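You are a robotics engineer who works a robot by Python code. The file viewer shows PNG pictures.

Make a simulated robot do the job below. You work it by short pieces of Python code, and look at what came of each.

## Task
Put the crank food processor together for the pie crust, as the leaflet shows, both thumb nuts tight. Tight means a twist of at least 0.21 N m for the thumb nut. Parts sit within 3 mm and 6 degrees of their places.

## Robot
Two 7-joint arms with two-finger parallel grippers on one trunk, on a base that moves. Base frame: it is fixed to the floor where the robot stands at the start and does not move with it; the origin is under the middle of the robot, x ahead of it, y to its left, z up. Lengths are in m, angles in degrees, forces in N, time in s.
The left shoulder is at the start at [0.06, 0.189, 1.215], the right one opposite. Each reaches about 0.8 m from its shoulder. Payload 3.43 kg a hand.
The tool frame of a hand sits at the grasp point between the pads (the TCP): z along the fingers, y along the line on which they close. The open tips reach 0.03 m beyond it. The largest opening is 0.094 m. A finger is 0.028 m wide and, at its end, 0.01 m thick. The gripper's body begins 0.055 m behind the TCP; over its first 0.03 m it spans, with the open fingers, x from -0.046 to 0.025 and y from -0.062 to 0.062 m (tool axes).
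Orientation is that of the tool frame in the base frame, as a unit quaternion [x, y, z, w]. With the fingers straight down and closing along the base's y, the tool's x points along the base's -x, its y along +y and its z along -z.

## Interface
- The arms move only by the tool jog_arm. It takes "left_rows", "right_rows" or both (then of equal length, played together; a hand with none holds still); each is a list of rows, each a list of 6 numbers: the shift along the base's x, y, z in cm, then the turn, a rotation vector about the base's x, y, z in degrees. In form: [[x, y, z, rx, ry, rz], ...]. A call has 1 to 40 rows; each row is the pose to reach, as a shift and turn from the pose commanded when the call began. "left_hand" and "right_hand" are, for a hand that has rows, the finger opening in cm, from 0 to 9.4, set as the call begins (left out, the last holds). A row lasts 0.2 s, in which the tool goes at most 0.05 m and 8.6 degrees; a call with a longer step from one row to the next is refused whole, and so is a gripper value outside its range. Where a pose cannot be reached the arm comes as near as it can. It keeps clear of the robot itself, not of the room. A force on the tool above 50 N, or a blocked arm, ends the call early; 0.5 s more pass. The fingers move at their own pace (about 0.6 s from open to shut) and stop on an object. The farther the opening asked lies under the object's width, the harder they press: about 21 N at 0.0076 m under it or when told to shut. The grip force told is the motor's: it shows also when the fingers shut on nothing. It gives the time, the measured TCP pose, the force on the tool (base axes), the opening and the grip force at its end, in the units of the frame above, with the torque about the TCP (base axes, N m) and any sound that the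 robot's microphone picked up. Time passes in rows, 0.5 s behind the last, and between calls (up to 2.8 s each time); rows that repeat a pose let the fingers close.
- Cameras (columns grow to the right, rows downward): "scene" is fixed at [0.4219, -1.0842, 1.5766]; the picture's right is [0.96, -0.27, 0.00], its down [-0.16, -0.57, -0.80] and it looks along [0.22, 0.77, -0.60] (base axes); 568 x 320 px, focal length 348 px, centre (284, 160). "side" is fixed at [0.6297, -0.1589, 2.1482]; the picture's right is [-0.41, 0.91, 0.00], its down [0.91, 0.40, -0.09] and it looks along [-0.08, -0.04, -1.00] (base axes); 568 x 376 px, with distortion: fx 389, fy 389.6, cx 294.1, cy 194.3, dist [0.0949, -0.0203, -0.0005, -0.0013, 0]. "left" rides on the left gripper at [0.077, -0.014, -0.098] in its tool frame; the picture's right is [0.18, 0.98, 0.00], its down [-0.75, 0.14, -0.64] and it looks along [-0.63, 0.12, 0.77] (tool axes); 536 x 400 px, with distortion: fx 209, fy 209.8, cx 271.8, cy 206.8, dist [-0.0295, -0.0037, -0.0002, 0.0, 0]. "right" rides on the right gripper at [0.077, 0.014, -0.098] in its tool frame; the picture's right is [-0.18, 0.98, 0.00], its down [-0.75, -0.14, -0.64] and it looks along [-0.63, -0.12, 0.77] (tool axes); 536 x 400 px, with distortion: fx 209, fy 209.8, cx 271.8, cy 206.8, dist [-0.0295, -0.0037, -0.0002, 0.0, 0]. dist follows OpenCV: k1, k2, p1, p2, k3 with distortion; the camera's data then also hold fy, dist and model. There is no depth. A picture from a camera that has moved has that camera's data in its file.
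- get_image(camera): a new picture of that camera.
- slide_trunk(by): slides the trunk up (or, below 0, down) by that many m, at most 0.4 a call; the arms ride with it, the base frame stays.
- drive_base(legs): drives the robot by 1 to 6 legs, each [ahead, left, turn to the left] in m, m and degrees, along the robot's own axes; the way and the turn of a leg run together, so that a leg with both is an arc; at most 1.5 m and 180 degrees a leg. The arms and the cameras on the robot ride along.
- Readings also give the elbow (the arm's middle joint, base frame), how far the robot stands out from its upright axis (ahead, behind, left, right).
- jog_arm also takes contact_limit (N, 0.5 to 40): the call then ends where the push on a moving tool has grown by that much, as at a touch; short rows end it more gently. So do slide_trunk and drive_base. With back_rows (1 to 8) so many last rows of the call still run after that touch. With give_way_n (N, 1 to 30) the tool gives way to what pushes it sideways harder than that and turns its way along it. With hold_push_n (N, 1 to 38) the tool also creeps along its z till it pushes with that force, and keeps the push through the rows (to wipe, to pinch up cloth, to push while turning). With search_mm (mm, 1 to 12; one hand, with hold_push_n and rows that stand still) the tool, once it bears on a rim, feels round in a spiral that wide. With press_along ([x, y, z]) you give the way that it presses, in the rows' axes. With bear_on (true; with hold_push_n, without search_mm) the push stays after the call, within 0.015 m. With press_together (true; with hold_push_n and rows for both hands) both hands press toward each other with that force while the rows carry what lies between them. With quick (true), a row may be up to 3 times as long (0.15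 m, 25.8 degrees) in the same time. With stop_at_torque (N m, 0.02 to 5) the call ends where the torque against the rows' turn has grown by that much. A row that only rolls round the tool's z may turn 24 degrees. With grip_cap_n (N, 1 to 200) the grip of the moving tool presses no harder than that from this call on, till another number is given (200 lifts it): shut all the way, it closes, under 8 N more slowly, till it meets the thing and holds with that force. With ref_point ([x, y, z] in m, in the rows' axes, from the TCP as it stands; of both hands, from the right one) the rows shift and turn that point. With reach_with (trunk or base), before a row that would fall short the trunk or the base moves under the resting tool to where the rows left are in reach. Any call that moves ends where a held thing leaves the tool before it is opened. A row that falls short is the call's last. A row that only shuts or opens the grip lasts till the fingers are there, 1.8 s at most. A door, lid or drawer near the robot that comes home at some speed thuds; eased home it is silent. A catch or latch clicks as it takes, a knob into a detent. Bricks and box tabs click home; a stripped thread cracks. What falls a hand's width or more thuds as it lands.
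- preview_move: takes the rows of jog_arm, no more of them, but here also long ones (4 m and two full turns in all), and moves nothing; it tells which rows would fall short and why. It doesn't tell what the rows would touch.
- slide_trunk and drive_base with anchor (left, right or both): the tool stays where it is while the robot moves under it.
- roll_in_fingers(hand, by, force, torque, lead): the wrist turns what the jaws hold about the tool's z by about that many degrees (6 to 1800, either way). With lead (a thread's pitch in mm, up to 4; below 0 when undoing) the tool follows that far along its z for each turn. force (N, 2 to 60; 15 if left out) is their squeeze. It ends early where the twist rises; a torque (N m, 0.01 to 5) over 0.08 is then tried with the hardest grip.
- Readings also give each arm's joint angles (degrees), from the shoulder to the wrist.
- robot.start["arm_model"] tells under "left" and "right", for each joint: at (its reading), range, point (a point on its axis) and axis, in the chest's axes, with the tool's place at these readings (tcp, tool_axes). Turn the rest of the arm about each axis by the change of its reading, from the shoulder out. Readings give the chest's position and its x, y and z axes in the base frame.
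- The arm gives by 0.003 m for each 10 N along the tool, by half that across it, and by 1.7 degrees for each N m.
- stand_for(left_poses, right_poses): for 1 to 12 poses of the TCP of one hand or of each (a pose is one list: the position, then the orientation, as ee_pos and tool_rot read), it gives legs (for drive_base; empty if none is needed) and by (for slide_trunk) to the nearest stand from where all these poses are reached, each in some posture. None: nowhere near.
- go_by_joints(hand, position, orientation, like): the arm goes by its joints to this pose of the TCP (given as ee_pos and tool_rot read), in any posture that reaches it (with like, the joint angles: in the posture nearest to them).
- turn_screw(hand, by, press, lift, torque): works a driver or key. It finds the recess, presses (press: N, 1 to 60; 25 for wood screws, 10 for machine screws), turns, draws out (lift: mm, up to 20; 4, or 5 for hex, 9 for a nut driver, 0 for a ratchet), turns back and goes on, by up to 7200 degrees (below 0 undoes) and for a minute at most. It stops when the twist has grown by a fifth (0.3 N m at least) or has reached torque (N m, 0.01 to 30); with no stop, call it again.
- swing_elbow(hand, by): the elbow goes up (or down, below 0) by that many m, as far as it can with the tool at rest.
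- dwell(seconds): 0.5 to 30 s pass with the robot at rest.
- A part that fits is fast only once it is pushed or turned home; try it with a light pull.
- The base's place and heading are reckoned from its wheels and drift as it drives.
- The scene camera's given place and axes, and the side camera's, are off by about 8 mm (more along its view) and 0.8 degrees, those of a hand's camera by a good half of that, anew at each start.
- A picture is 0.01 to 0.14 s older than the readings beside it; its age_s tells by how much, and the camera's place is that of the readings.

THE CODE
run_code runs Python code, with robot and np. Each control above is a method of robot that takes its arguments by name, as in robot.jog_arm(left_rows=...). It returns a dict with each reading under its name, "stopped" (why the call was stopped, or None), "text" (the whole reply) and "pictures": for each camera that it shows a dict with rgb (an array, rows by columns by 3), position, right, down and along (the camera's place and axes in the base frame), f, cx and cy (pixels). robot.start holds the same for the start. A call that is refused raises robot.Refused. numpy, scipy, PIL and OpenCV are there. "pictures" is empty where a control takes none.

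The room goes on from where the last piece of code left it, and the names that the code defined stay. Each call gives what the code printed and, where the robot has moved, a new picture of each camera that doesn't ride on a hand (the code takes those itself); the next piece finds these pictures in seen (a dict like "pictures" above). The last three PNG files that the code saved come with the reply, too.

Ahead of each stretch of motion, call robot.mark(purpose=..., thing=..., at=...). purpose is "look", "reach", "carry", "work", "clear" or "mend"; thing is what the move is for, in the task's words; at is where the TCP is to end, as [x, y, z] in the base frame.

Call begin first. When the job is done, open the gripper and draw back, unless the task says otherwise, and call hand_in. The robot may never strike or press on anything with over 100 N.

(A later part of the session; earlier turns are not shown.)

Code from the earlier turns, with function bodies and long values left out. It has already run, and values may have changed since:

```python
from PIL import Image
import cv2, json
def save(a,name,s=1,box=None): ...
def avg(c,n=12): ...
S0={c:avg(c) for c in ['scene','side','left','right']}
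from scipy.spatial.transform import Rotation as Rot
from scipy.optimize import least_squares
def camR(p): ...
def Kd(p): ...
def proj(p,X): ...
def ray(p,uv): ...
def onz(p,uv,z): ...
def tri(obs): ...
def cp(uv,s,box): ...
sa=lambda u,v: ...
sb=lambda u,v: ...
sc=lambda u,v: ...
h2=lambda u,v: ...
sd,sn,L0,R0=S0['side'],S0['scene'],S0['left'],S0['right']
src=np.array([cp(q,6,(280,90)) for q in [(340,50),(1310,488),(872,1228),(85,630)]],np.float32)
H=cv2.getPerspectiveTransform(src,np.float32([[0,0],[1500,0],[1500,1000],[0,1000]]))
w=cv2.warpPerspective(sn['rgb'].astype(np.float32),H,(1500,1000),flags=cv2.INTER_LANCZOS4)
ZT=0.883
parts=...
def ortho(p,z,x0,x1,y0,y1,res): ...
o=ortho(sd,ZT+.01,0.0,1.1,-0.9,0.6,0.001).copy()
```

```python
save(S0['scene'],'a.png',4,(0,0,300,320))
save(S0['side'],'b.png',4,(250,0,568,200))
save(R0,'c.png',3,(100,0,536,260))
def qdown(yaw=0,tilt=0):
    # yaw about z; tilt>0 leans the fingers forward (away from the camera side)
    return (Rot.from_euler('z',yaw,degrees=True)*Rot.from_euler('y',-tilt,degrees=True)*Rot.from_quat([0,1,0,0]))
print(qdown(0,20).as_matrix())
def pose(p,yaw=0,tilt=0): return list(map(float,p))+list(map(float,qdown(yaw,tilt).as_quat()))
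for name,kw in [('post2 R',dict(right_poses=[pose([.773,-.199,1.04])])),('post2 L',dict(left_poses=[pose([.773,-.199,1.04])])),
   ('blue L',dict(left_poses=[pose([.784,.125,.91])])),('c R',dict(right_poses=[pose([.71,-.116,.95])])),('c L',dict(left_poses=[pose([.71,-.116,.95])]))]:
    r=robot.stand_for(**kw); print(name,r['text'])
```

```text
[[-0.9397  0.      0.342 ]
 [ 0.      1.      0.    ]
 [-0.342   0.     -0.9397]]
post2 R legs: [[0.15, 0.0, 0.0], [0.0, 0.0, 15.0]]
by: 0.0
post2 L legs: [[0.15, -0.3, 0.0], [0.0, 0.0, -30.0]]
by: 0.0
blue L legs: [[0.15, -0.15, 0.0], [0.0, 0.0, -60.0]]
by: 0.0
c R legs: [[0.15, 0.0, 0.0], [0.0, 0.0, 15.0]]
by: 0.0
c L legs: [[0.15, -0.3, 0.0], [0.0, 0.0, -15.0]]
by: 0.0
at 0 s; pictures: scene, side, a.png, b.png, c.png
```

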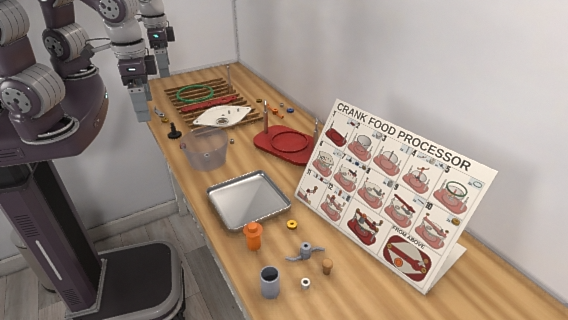

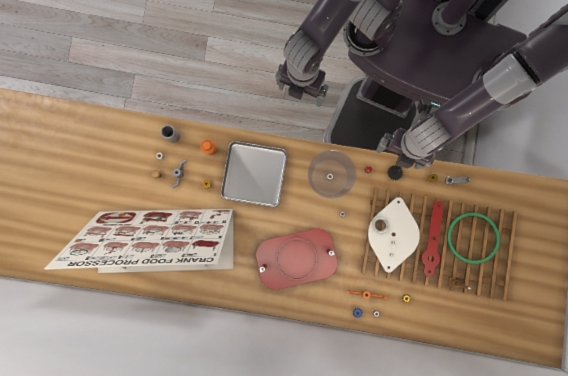

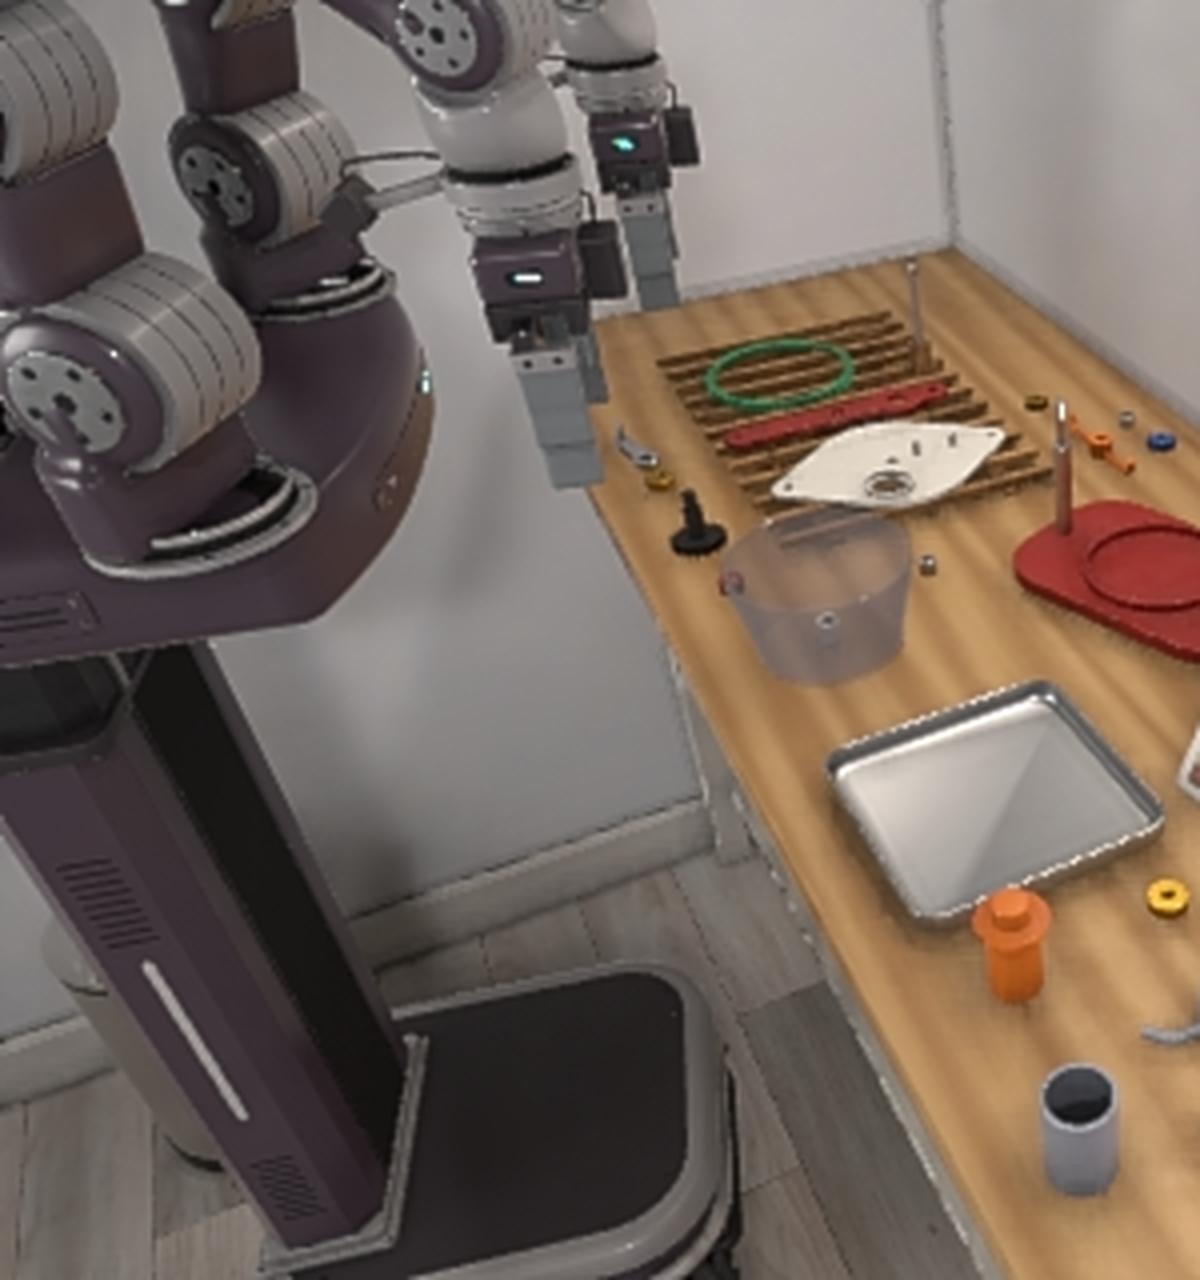

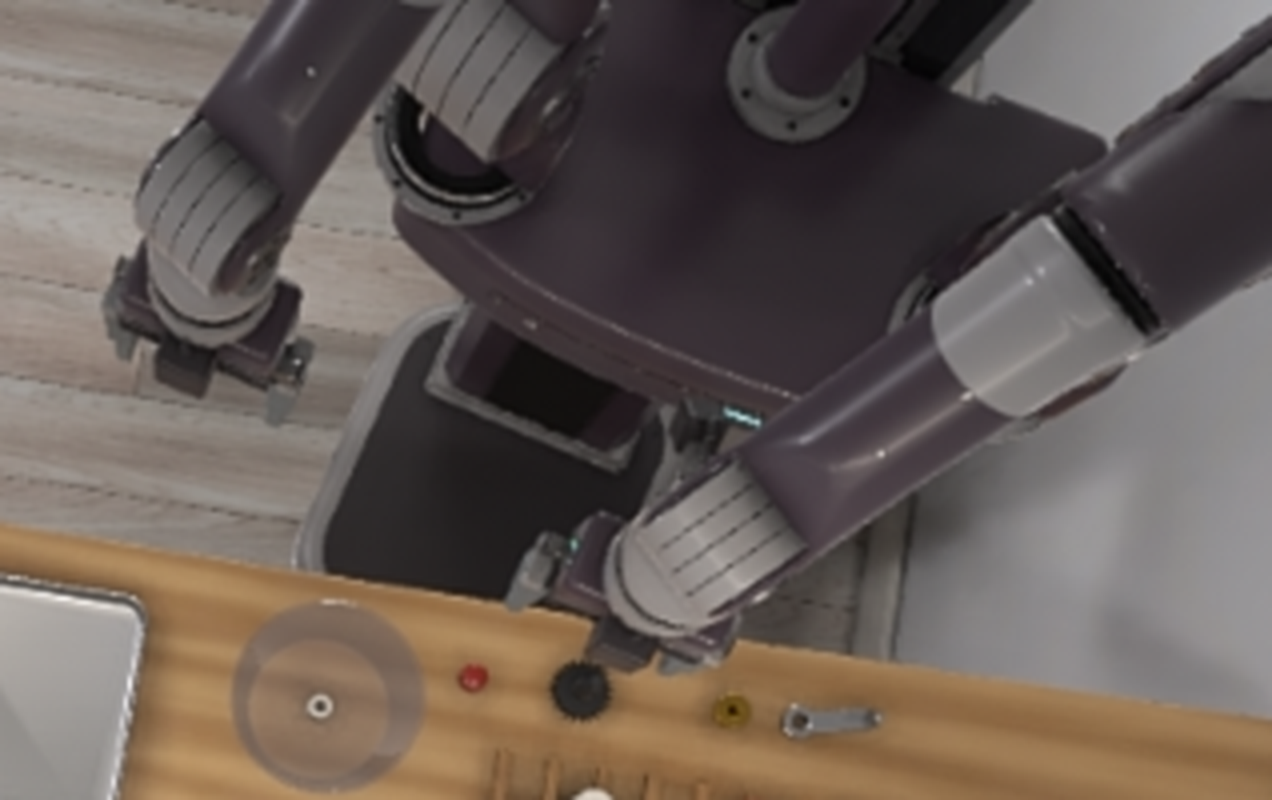

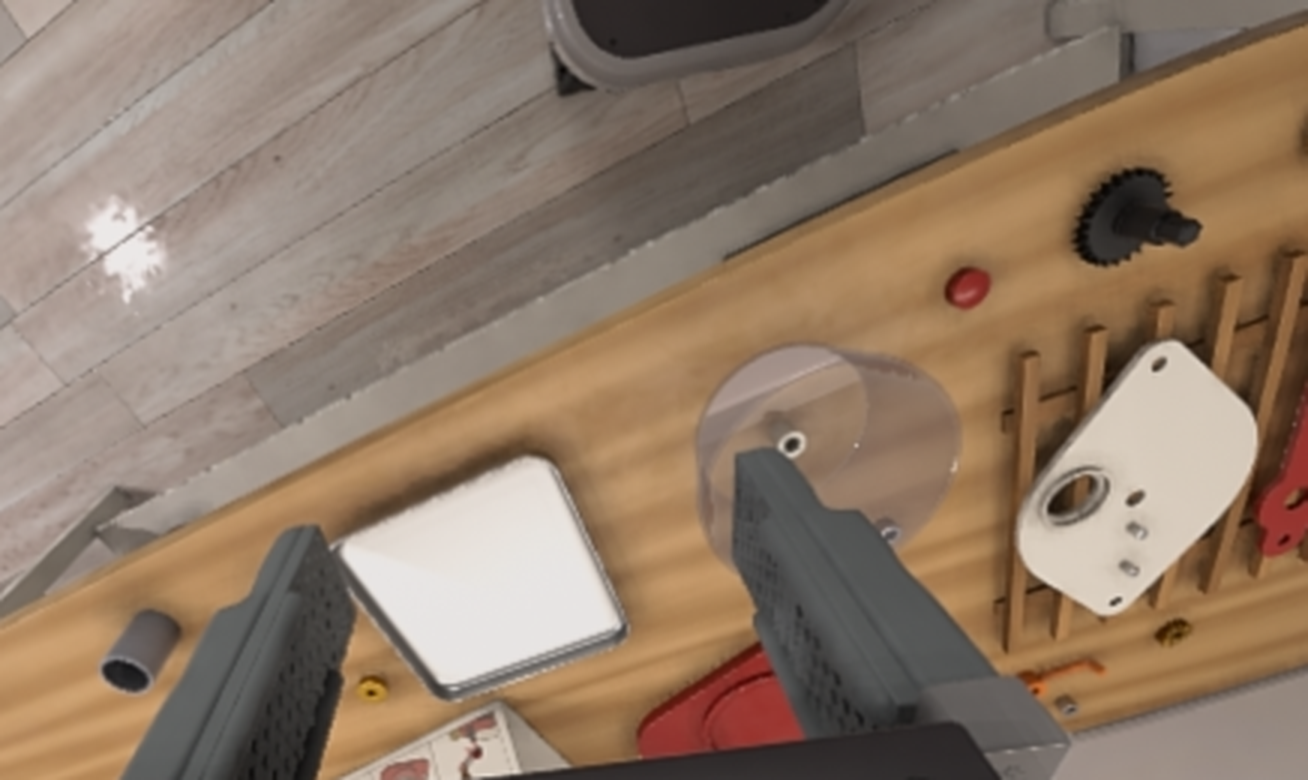

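```python
AM=robot.start['arm_model']
def fk(hand,q,links=False):
    m=AM[hand]; R=np.eye(3); t=np.zeros(3); pts=[]
    for i in range(7):
        a=np.array(m['axis'][i]);a=a/np.linalg.norm(a);p=np.array(m['point'][i])
        pts.append(R@p+t)
        Ri=Rot.from_rotvec(a*np.radians(q[i]-m['at'][i])).as_matrix()
        t=R@(p-Ri@p)+t; R=R@Ri
    P=R@np.array(m['tcp'])+t; T=R@np.array(m['tool_axes']).T
    return (P,T,np.array(pts)) if links else (P,T)
def ik(hand,p,R,q0=None):
    m=AM[hand]; rg=np.array(m['range']); q0=np.array(m['at'] if q0 is None else q0,float)
    q0=np.clip(q0,rg[:,0]+.01,rg[:,1]-.01)
    def f(q):
        P,T=fk(hand,q)
        return np.r_[(P-p)*1000,Rot.from_matrix(T@R.T).as_rotvec()*180/np.pi*3,(q-q0)*0.002]
    s=least_squares(f,q0,bounds=(rg[:,0],rg[:,1]),max_nfev=60)
    r=f(s.x); return s.x,np.linalg.norm(r[:3]),np.linalg.norm(r[3:6])/3
for tilt in [0,15,30]:
  for dz in [-.45,-.4,-.35,-.3,-.25,-.2,-.15,-.1,0]:
    ok=[]
    q=None
    for r_ in np.arange(.14,.76,.02):
        q,e,a=ik('left',np.array([.0592+r_,.1895,dz]),qdown(0,tilt).as_matrix(),q)
        if e<.5 and a<.2: ok.append(round(r_,2))
    print(tilt,dz,ok[0] if ok else None,ok[-1] if ok else None)
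s4=lambda u,v:cp((u,v),4,(0,0)); d4=lambda u,v:cp((u,v),4,(250,0))
print('chest led',tri([(sn,s4(426,380)),(sd,d4(742,415))]))
print('col front right bottom',tri([(sn,s4(392,1245)),(sd,d4(428,388))]))
print('col front left bottom',tri([(sn,s4(418,1040)),(sd,d4(620,468))]))
r3=lambda u,v:cp((u,v),3,(100,0))
v=ray(R0,r3(500,305))[0]; n=np.array([np.cos(np.radians(14.3)),np.sin(np.radians(14.3)),0])
for u in [.29,.3,.32]: print('apron',u,R0['position']+v*(u-R0['position']@n)/(v@n))
print('leg L',onz(sn,s4(730,862),0),onz(R0,r3(1050,15),0),'leg R',onz(R0,r3(120,490),0))
print('base front',onz(R0,r3(700,72),.2),onz(R0,r3(560,40),.2), onz(sn,s4(735,1100),.2))
```

```text
0 -0.45 0.14 0.54
0 -0.4 0.14 0.54
0 -0.35 0.14 0.56
0 -0.3 0.14 0.56
0 -0.25 0.14 0.54
0 -0.2 0.14 0.52
0 -0.15 0.16 0.5
0 -0.1 0.18 0.46
0 0 None None
15 -0.45 0.14 0.58
15 -0.4 0.14 0.6
15 -0.35 0.14 0.62
15 -0.3 0.14 0.62
15 -0.25 0.14 0.64
15 -0.2 0.16 0.62
15 -0.15 0.2 0.62
15 -0.1 0.22 0.6
15 0 0.22 0.5
30 -0.45 0.14 0.62
30 -0.4 0.14 0.64
30 -0.35 0.14 0.66
30 -0.3 0.14 0.68
30 -0.25 0.14 0.68
30 -0.2 0.2 0.68
30 -0.15 0.36 0.48
30 -0.1 0.26 0.68
30 0 0.28 0.64
chest led (array([0.1482, 0.0576, 1.0759]), [array([0.6, 0.1]), array([ 0.3, -0.6])])
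col front right bottom (array([-0.0996, -0.1421,  0.2447]), [array([-0.2,  0. ]), array([-0.1,  0.2])])
col front left bottom (array([-0.1013,  0.114 ,  0.2516]), [array([0.4, 0. ]), array([ 0.2, -0.4])])
apron 0.29 [ 0.3779 -0.3085  0.6381]
apron 0.3 [ 0.3891 -0.3118  0.5883]
apron 0.32 [ 0.4114 -0.3186  0.4885]
leg L [0.2235 0.5726 0.    ] [0.2491 0.5749 0.    ] leg R [ 0.7376 -1.2989  0.    ]
base front [ 0.2382 -0.0156  0.2   ] [ 0.1725 -0.1957  0.2   ] [ 0.2377 -0.0267  0.2   ]
at 0 s; pictures: none, as the robot has not moved
```

```python
def plane(p,a,b):
    v=ray(p,[a,b]); n=np.cross(v[0],v[1]); n/=np.linalg.norm(n); return n,n@p['position']
n1,d1=plane(sn,s4(735,797),s4(985,1275)); n2,d2=plane(R0,r3(200,472),r3(1000,70))
dr=np.cross(n1,n2); print(dr/np.linalg.norm(dr))
for y in [0.4,0,-.4]:
    X=np.linalg.solve(np.array([n1,n2,[0,1,0]]),[d1,d2,y]); print(X,X@n)
for z in [0,.1,.2,.3,.5,.8]: print(z,(proj(sn,[.24,.574,z])+.5)*4,(proj(R0,[.24,.574,z])+.5-[100,0])*3)
g=np.clip((S0['scene']['rgb']/255)**.6*255,0,255)
save(g,'a.png',8,(140,140,290,320))
save(np.clip((R0['rgb']/255)**.7*255,0,255),'b.png',6,(330,0,536,120))
save(np.clip((R0['rgb']/255)**.7*255,0,255),'c.png',6,(0,120,220,300))
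```

```text
[-0.2757  0.9547  0.1121]
[0.2223 0.4    0.538 ] 0.31417721905065776
[0.3378 0.     0.491 ] 0.32731467111759854
[ 0.4533 -0.4     0.4441] 0.3404521231845393
0 [[740.7819 859.3023]] [[1050.7904    7.8387]]
0.1 [[729.611 812.817]] [[1094.6784    2.5168]]
0.2 [[717.7936 763.6414]] [[1145.3166   -2.6564]]
0.3 [[705.2719 711.5348]] [[1203.6139   -6.9334]]
0.5 [[677.8476 597.4147]] [[1340.2012   -3.3771]]
0.8 [[629.5088 396.2628]] [[1032.829   350.0597]]
at 0 s; pictures: a.png, b.png, c.png
```

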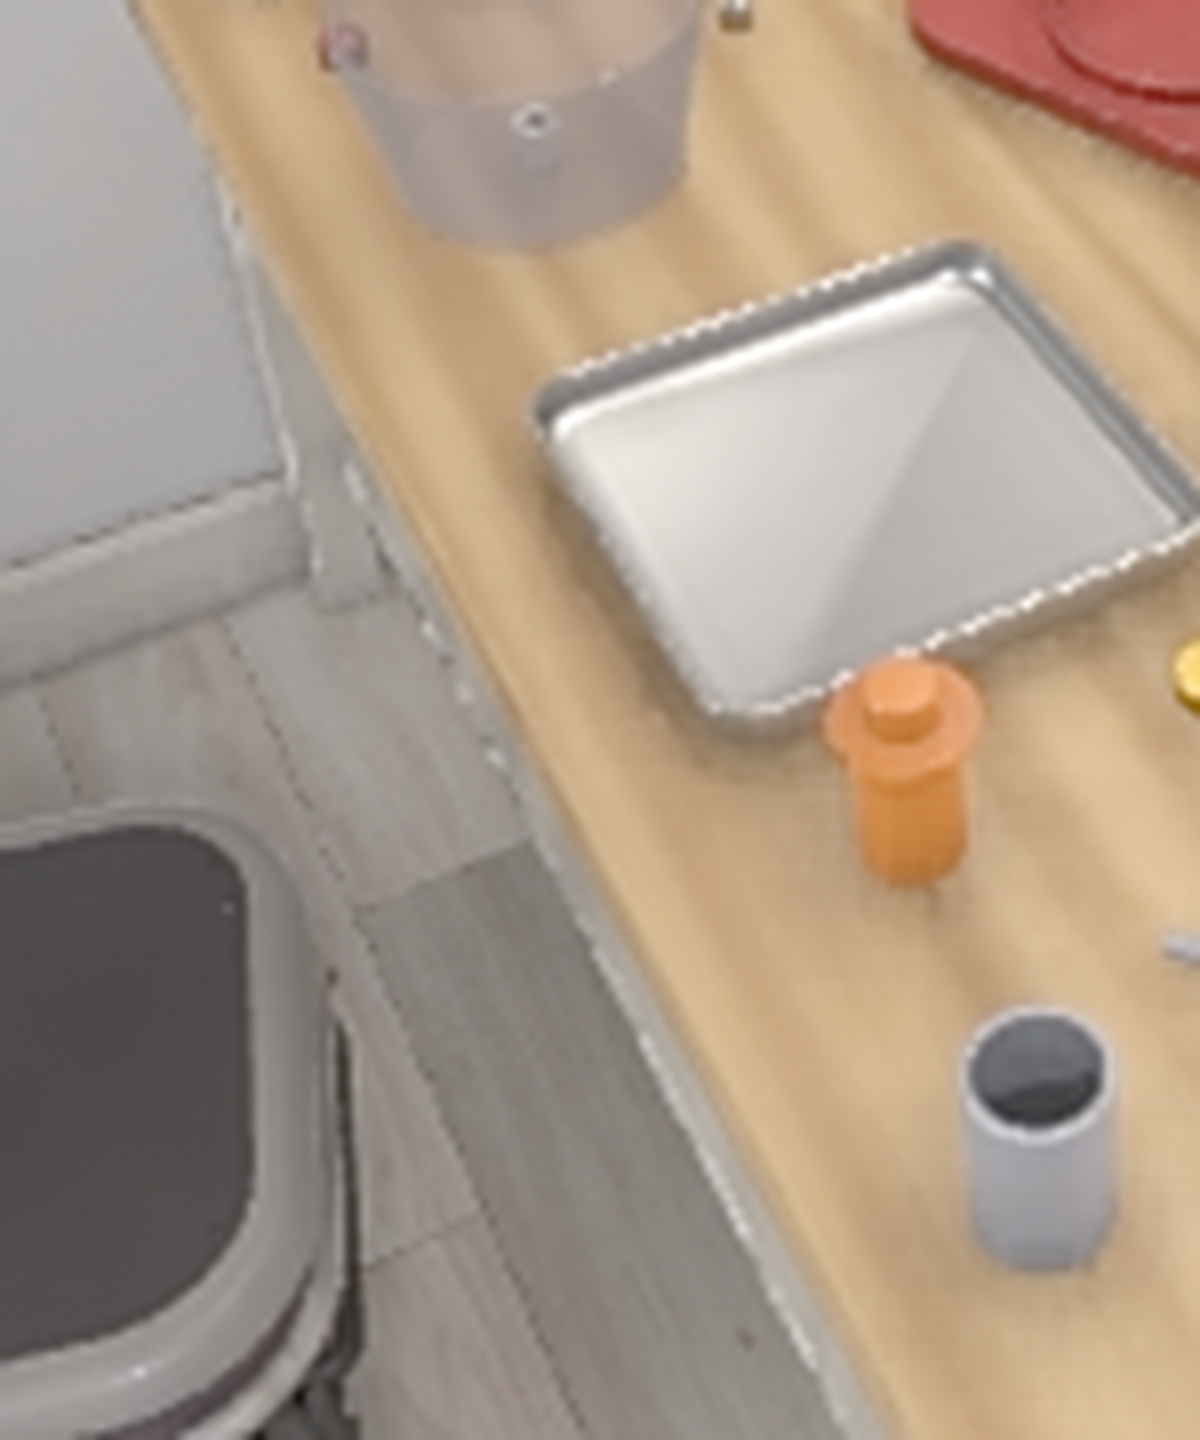

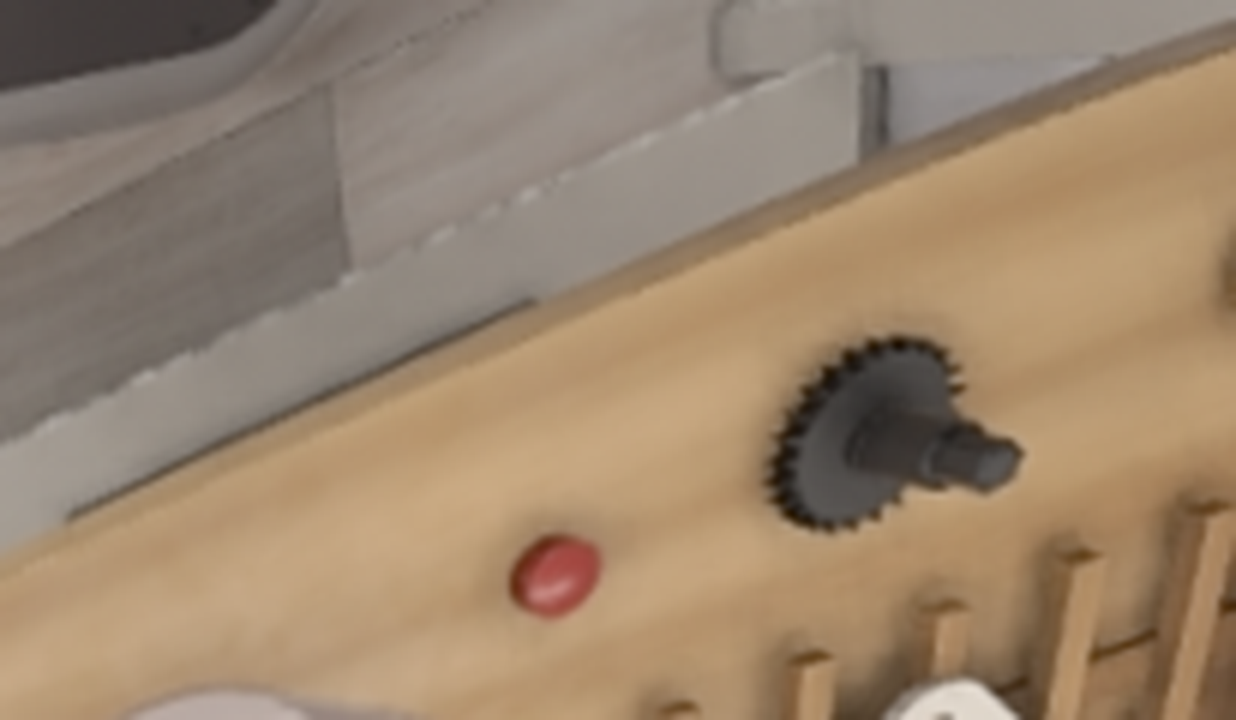

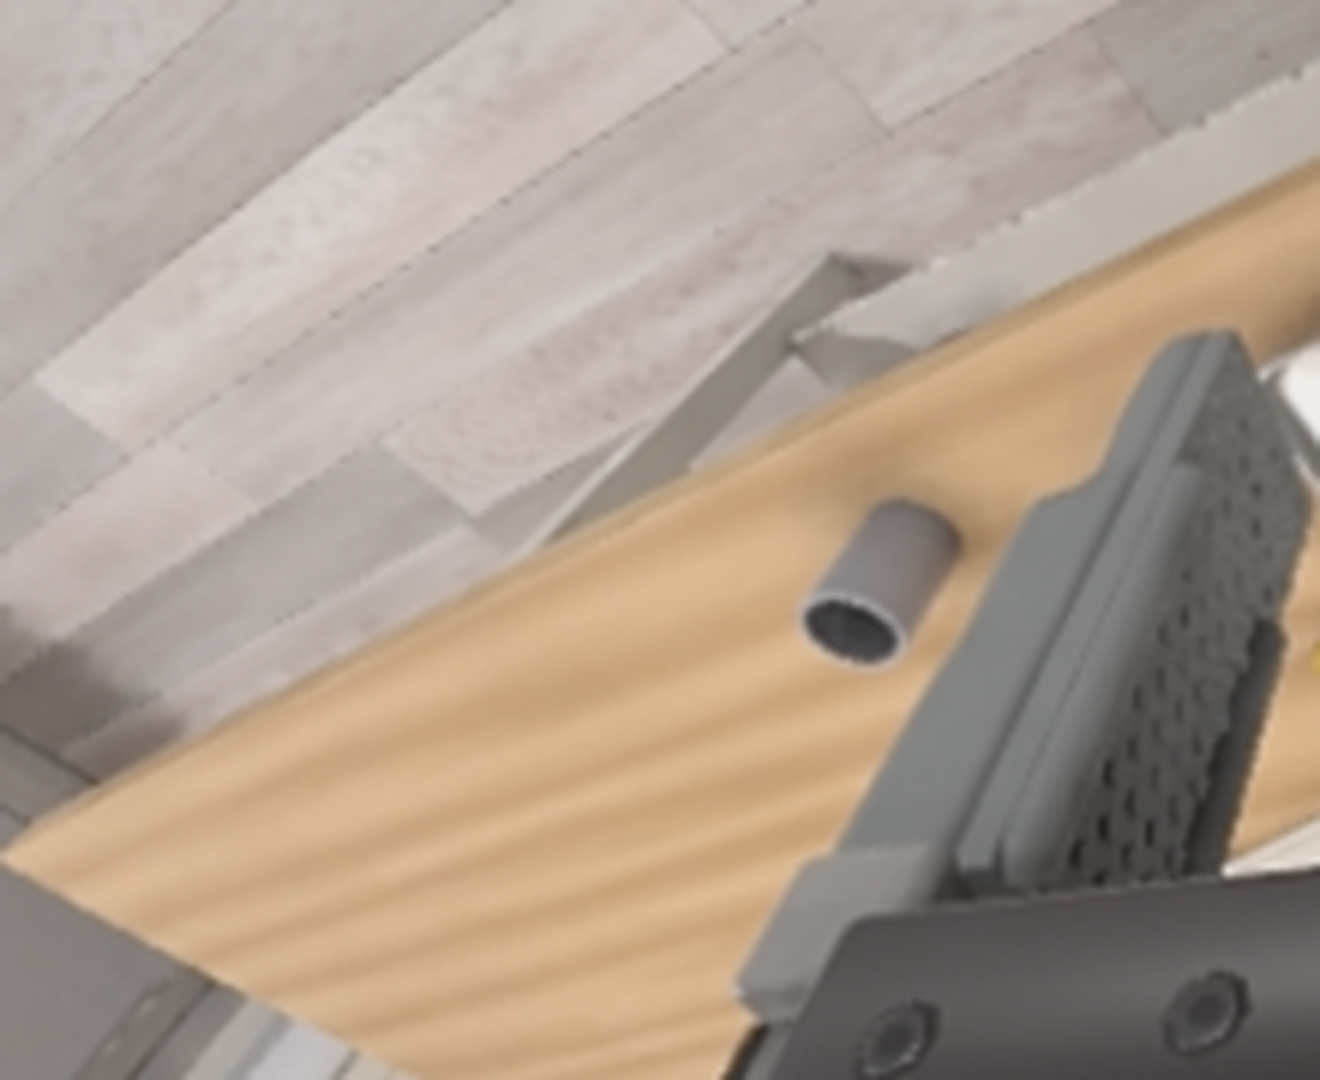

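```python
TH=np.radians(14.3)
def T2B(u,v): return np.array([u*np.cos(TH)-v*np.sin(TH),u*np.sin(TH)+v*np.cos(TH)])
def B2T(x,y): return np.array([x*np.cos(TH)+y*np.sin(TH),-x*np.sin(TH)+y*np.cos(TH)])
ST=dict(robot.start)
def upd(r,show=True,hand=None):
    ST.update({k:v for k,v in r.items() if k not in('pictures',)})
    if show:
        for h in ([hand] if hand else ['left','right']):
            print(h,'pos',np.array(r[h+'_ee_pos']),'F',r[h+'_ft_force'],'T',r[h+'_wrist_torque'],'w',r[h+'_width'],'g',r[h+'_gripper_force'],'q',r[h+'_joint angles'])
        if r['stopped']: print('STOPPED:',r['stopped'])
        ex={k:v for k,v in r.items() if k not in robot.start}
        if ex: print(ex)
    return r
goal=T2B(.21,-.32); V=np.array([[np.sin(TH)/TH,-(1-np.cos(TH))/TH],[(1-np.cos(TH))/TH,np.sin(TH)/TH]])
leg=np.linalg.solve(V,goal); print(goal,leg)
robot.mark(purpose='reach',thing='bowl',at=[0.49,-0.16,0.97])
r=upd(robot.slide_trunk(by=0.13))
S1={c:avg(c,8) for c in ['left','right']}
r=robot.drive_base(legs=[[float(leg[0]),float(leg[1]),14.2]]); upd(r); print(r['text'])
S2={c:avg(c,8) for c in ['left','right','side','scene']}
save(S2['left'],'a.png',2.5); save(S2['right'],'b.png',2.5)
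```

```text
[ 0.2825 -0.2582] [ 0.2488 -0.2921]
left pos [0.35   0.0181 1.3098] F [-0.2, 0.6, 0.3] T [0.01, -0.01, -0.02] w 0.094 g 0.0 q [-30.6, 8.9, 5.0, 112.1, 0.0, 54.1, 30.5]
right pos [ 0.3076 -0.2779  1.3305] F [0.1, 0.2, -0.6] T [0.0, 0.06, -0.04] w 0.094 g 0.1 q [19.6, -3.2, 1.1, 127.1, 0.0, 55.0, -19.6]
left pos [ 0.5459 -0.1187  1.3116] F [0.4, 0.6, 0.5] T [0.01, -0.01, 0.0] w 0.094 g 0.0 q [-30.6, 8.9, 4.9, 112.0, 0.0, 54.2, 30.6]
right pos [ 0.5559 -0.4159  1.3294] F [0.5, 0.0, -0.6] T [0.01, -0.01, -0.02] w 0.094 g 0.0 q [19.6, -3.2, 1.0, 127.1, 0.0, 55.1, -19.6]
STOPPED: stopped in leg 1: the robot was blocked (the scanner: something stands in the base's way); the commanded pose is now the measured one
{'stops so far': 1, 'stopped in leg 1': "the robot was blocked (the scanner: something stands in the base's way); the commanded pose is now the measured one"}
clock: 8.5
left_ee_pos: [0.5459, -0.1187, 1.3116]
left_tool_rot: [-0.089, 0.996, 0.0, 0.0]
left_ft_force: [0.4, 0.6, 0.5]
left_wrist_torque: [0.01, -0.01, 0.0]
left_width: 0.094
left_gripper_force: 0.0
left_joint angles: [-30.6, 8.9, 4.9, 112.0, 0.0, 54.2, 30.6]
left_elbow: [0.3206, -0.0371, 1.6462]
right_ee_pos: [0.5559, -0.4159, 1.3294]
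right_tool_rot: [-0.09, 0.996, 0.001, -0.001]
right_ft_force: [0.5, 0.0, -0.6]
right_wrist_torque: [0.01, -0.01, -0.02]
right_width: 0.094
right_gripper_force: 0.0
right_joint angles: [19.6, -3.2, 1.0, 127.1, 0.0, 55.1, -19.6]
right_elbow: [0.3144, -0.3745, 1.6634]
trunk travel left (down, up): [-0.916, 0.074]
robot x, y, heading: [0.2037, -0.1979, 10.2]
stands out: [0.402, 0.263, 0.278, 0.339]
chest position: [0.205, -0.1995, 1.3441]
chest axes: [[0.9838, 0.1793, -0.0007], [-0.1793, 0.9838, 0.0006], [0.0008, -0.0005, 1.0]]
stops so far: 1
stopped in leg 1: the robot was blocked (the scanner: something stands in the base's way); the commanded pose is now the measured one
at 9 s; pictures: scene, side, a.png, b.png
```

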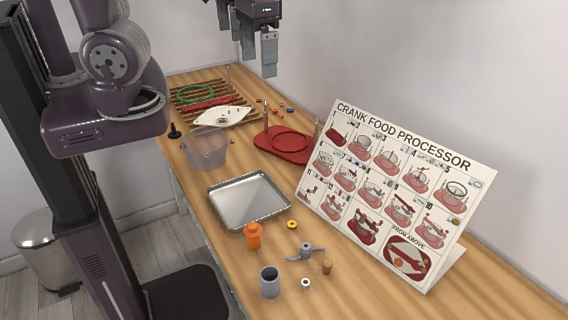

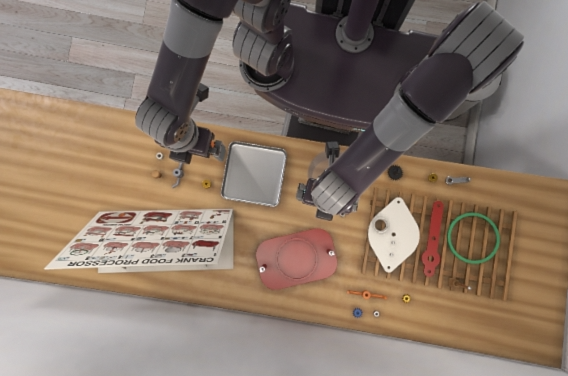

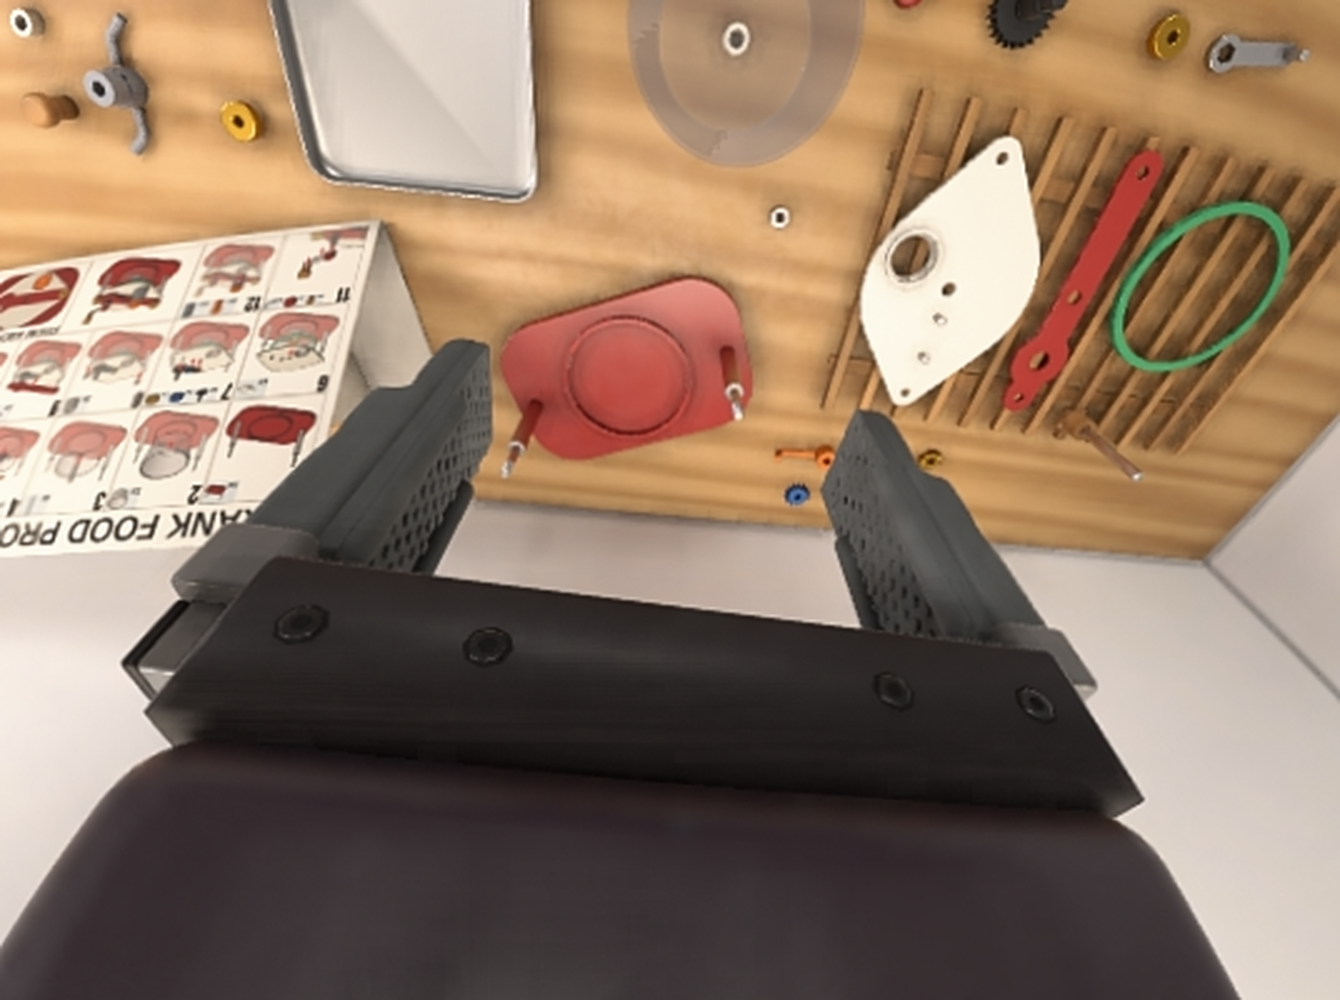

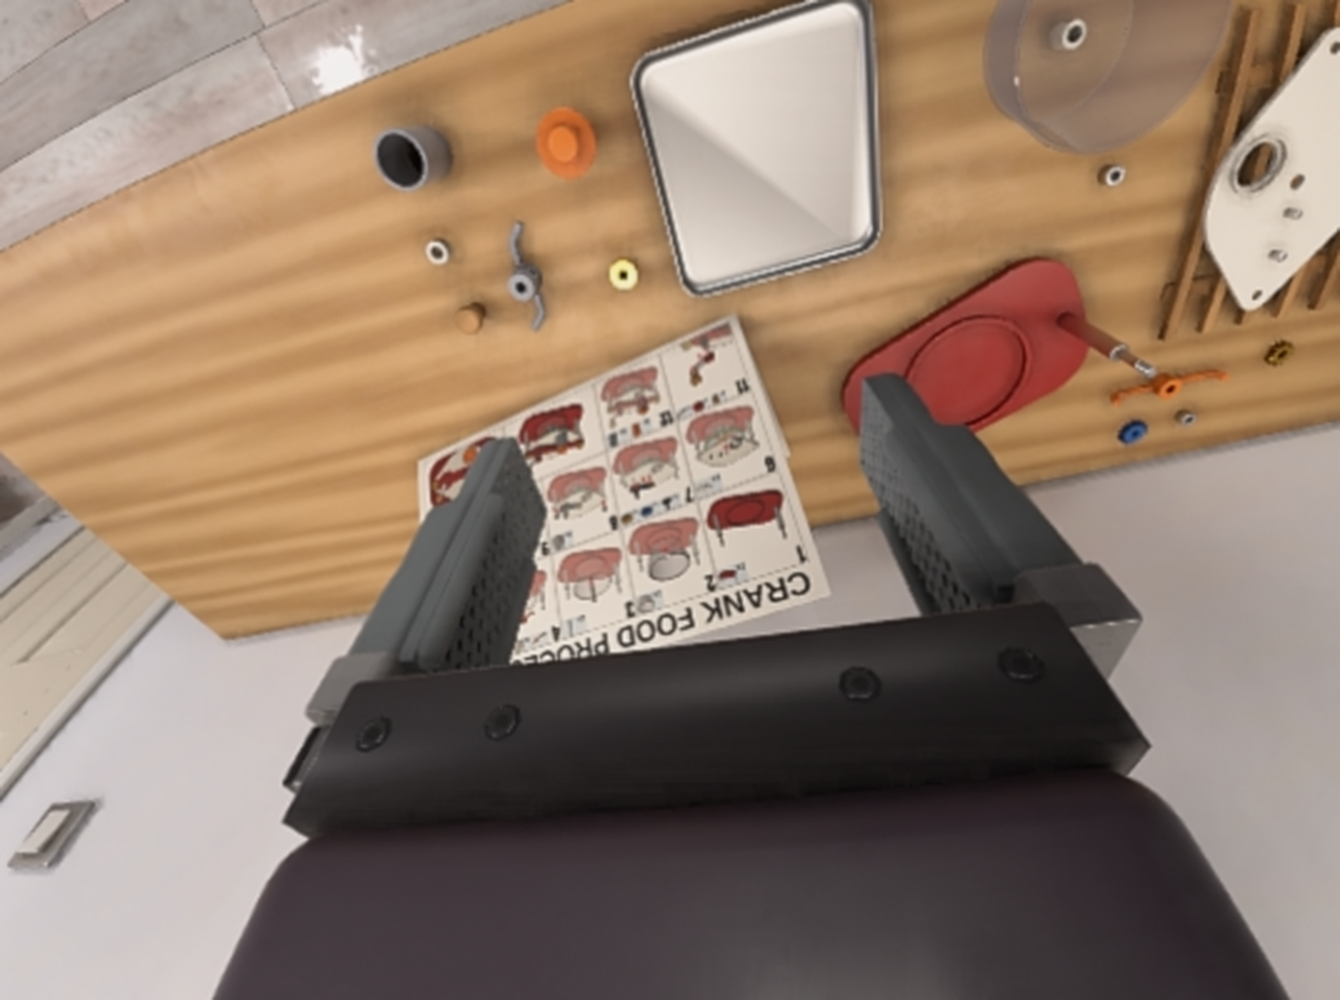

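```python
from scipy.ndimage import map_coordinates, gaussian_filter
from scipy.optimize import minimize
def samp(img,uv):
    return np.stack([map_coordinates(img[...,k],[uv[...,1],uv[...,0]],order=1,mode='nearest') for k in range(3)],-1)
def circ(X,r,n=48,R=None,a0=0,a1=360):
    a=np.radians(np.linspace(a0,a1,n,endpoint=(a1-a0<360))); c=np.c_[np.cos(a),np.sin(a),0*a]*r
    if R is not None: c=c@R.T
    return np.asarray(X)+c
def cscore(p,X,r,sh,sign=0):
    img=np.asarray(p['rgb'],float)
    a=proj(p,circ(X,r)); t=np.roll(a,-1,0)-np.roll(a,1,0); nn=np.c_[t[:,1],-t[:,0]]; nn/=np.linalg.norm(nn,axis=1,keepdims=True)
    c=proj(p,X)[0]; nn*=np.sign(((a-c)*nn).sum(1))[:,None]
    sh=np.atleast_2d(sh)[:,None,:]
    d=samp(img,a+sh-nn*.7)-samp(img,a+sh+nn*.7)
    s=np.linalg.norm(d,axis=-1) if sign==0 else np.maximum(sign*d.sum(-1)/1.73,0)
    return np.sqrt(s+1).mean(1)
def fitc(p,X,rs,W=6):
    g=np.arange(-W,W+.01,.5); sh=np.array(np.meshgrid(g,g)).reshape(2,-1).T
    f=lambda s:sum(cscore(p,X,r,s,sg) for r,sg in rs)
    s0=sh[np.argmax(f(sh))]
    g=np.arange(-.5,.51,.1); sh=s0+np.array(np.meshgrid(g,g)).reshape(2,-1).T
    v=f(sh); return proj(p,X)[0]+sh[np.argmax(v)],v.max()/len(rs)
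def tile(p,c,half=12,s=8,marks=(),curves=(),txt=''):
    x0,y0=int(round(c[0]))-half,int(round(c[1]))-half
    im=np.array(Image.fromarray(np.clip(p['rgb'],0,255).astype(np.uint8)).crop((x0,y0,x0+2*half+1,y0+2*half+1)).resize((int((2*half+1)*s),)*2,Image.BICUBIC))
    f=lambda uv:(np.asarray(uv)-[x0,y0]+.5)*s-.5
    for cv_ in curves:
        for q in f(cv_): cv2.circle(im,(int(round(q[0])),int(round(q[1]))),1,(0,255,255),-1)
    for m in marks: 
        q=f(m); cv2.drawMarker(im,(int(round(q[0])),int(round(q[1]))),(255,0,255),0,9,1)
    if txt: cv2.putText(im,txt,(2,12),0,.42,(0,0,255),1)
    return im
def mont(ts,ncol):
    h=max(t.shape[0] for t in ts);w=max(t.shape[1] for t in ts); nr=-(-len(ts)//ncol)
    M=np.zeros((nr*h,ncol*w,3),np.uint8)
    for i,t in enumerate(ts): M[i//ncol*h:i//ncol*h+t.shape[0],i%ncol*w:i%ncol*w+t.shape[1]]=t
    return M
PIC={}
def reg(name,p,cam,stand): p=dict(p); p['cam']=cam; p['stand']=stand; PIC[name]=p
reg('side',S0['side'],'side',0); reg('scene',S0['scene'],'scene',0)
for i,S in enumerate([S0,S1,S2]):
    for c in ['left','right']: reg(c[0].upper()+str(i),S[c],c,1 if i==2 else 0)
FE=dict(boss=([.4285,-.1208,.9095],[(.0095,1),(.005,-1)]),lh1=([.4145,.1088,.9086],[(.0045,-1)]),lh2=([.6174,.1595,.9079],[(.0045,-1)]),lhc=([.5158,.1346,.9078],[(.0058,-1)]),
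 spA=([.5216,-.0363,.8953],[(.0078,1),(.004,-1)]),wsp=([.588,-.649,.905],[(.0098,1),(.005,-1)]),blade=([.615,-.570,.918],[(.0118,0),(.005,-1)]),nutA=([.2947,.1822,.8957],[(.014,0),(.004,-1)]),nutB=([.61,-.477,.8955],[(.014,0),(.004,-1)]),
 tube=([.51,-.64,.95],[(.0205,0),(.0175,-1)]),brh=([.538,.267,.908],[(.009,0)]),br1=([.375,.228,.908],[(.0045,0)]),ring=([.4254,.363,.908],[(.0805,0),(.0705,0)]))
det={}; ts=[]
for f,(X,rs) in FE.items():
    for nme,p in PIC.items():
        c=proj(p,X)[0]; H_,W_=p['rgb'].shape[:2]
        if not(3<c[0]<W_-3 and 3<c[1]<H_-3): ts.append(np.zeros((150,150,3),np.uint8)); continue
        uv,sc_=fitc(p,np.array(X),rs); det[f,nme]=uv
        half=12 if f!='ring' else 37
        ts.append(tile(p,uv,half,150/(2*half+1),[uv],[proj(p,circ(X,r,12))+uv-c for r,_ in rs],f+' '+nme))
save(mont(ts[:56],8),'a.png'); save(mont(ts[56:],8),'b.png')
```

```text
at 9 s; pictures: a.png, b.png
```

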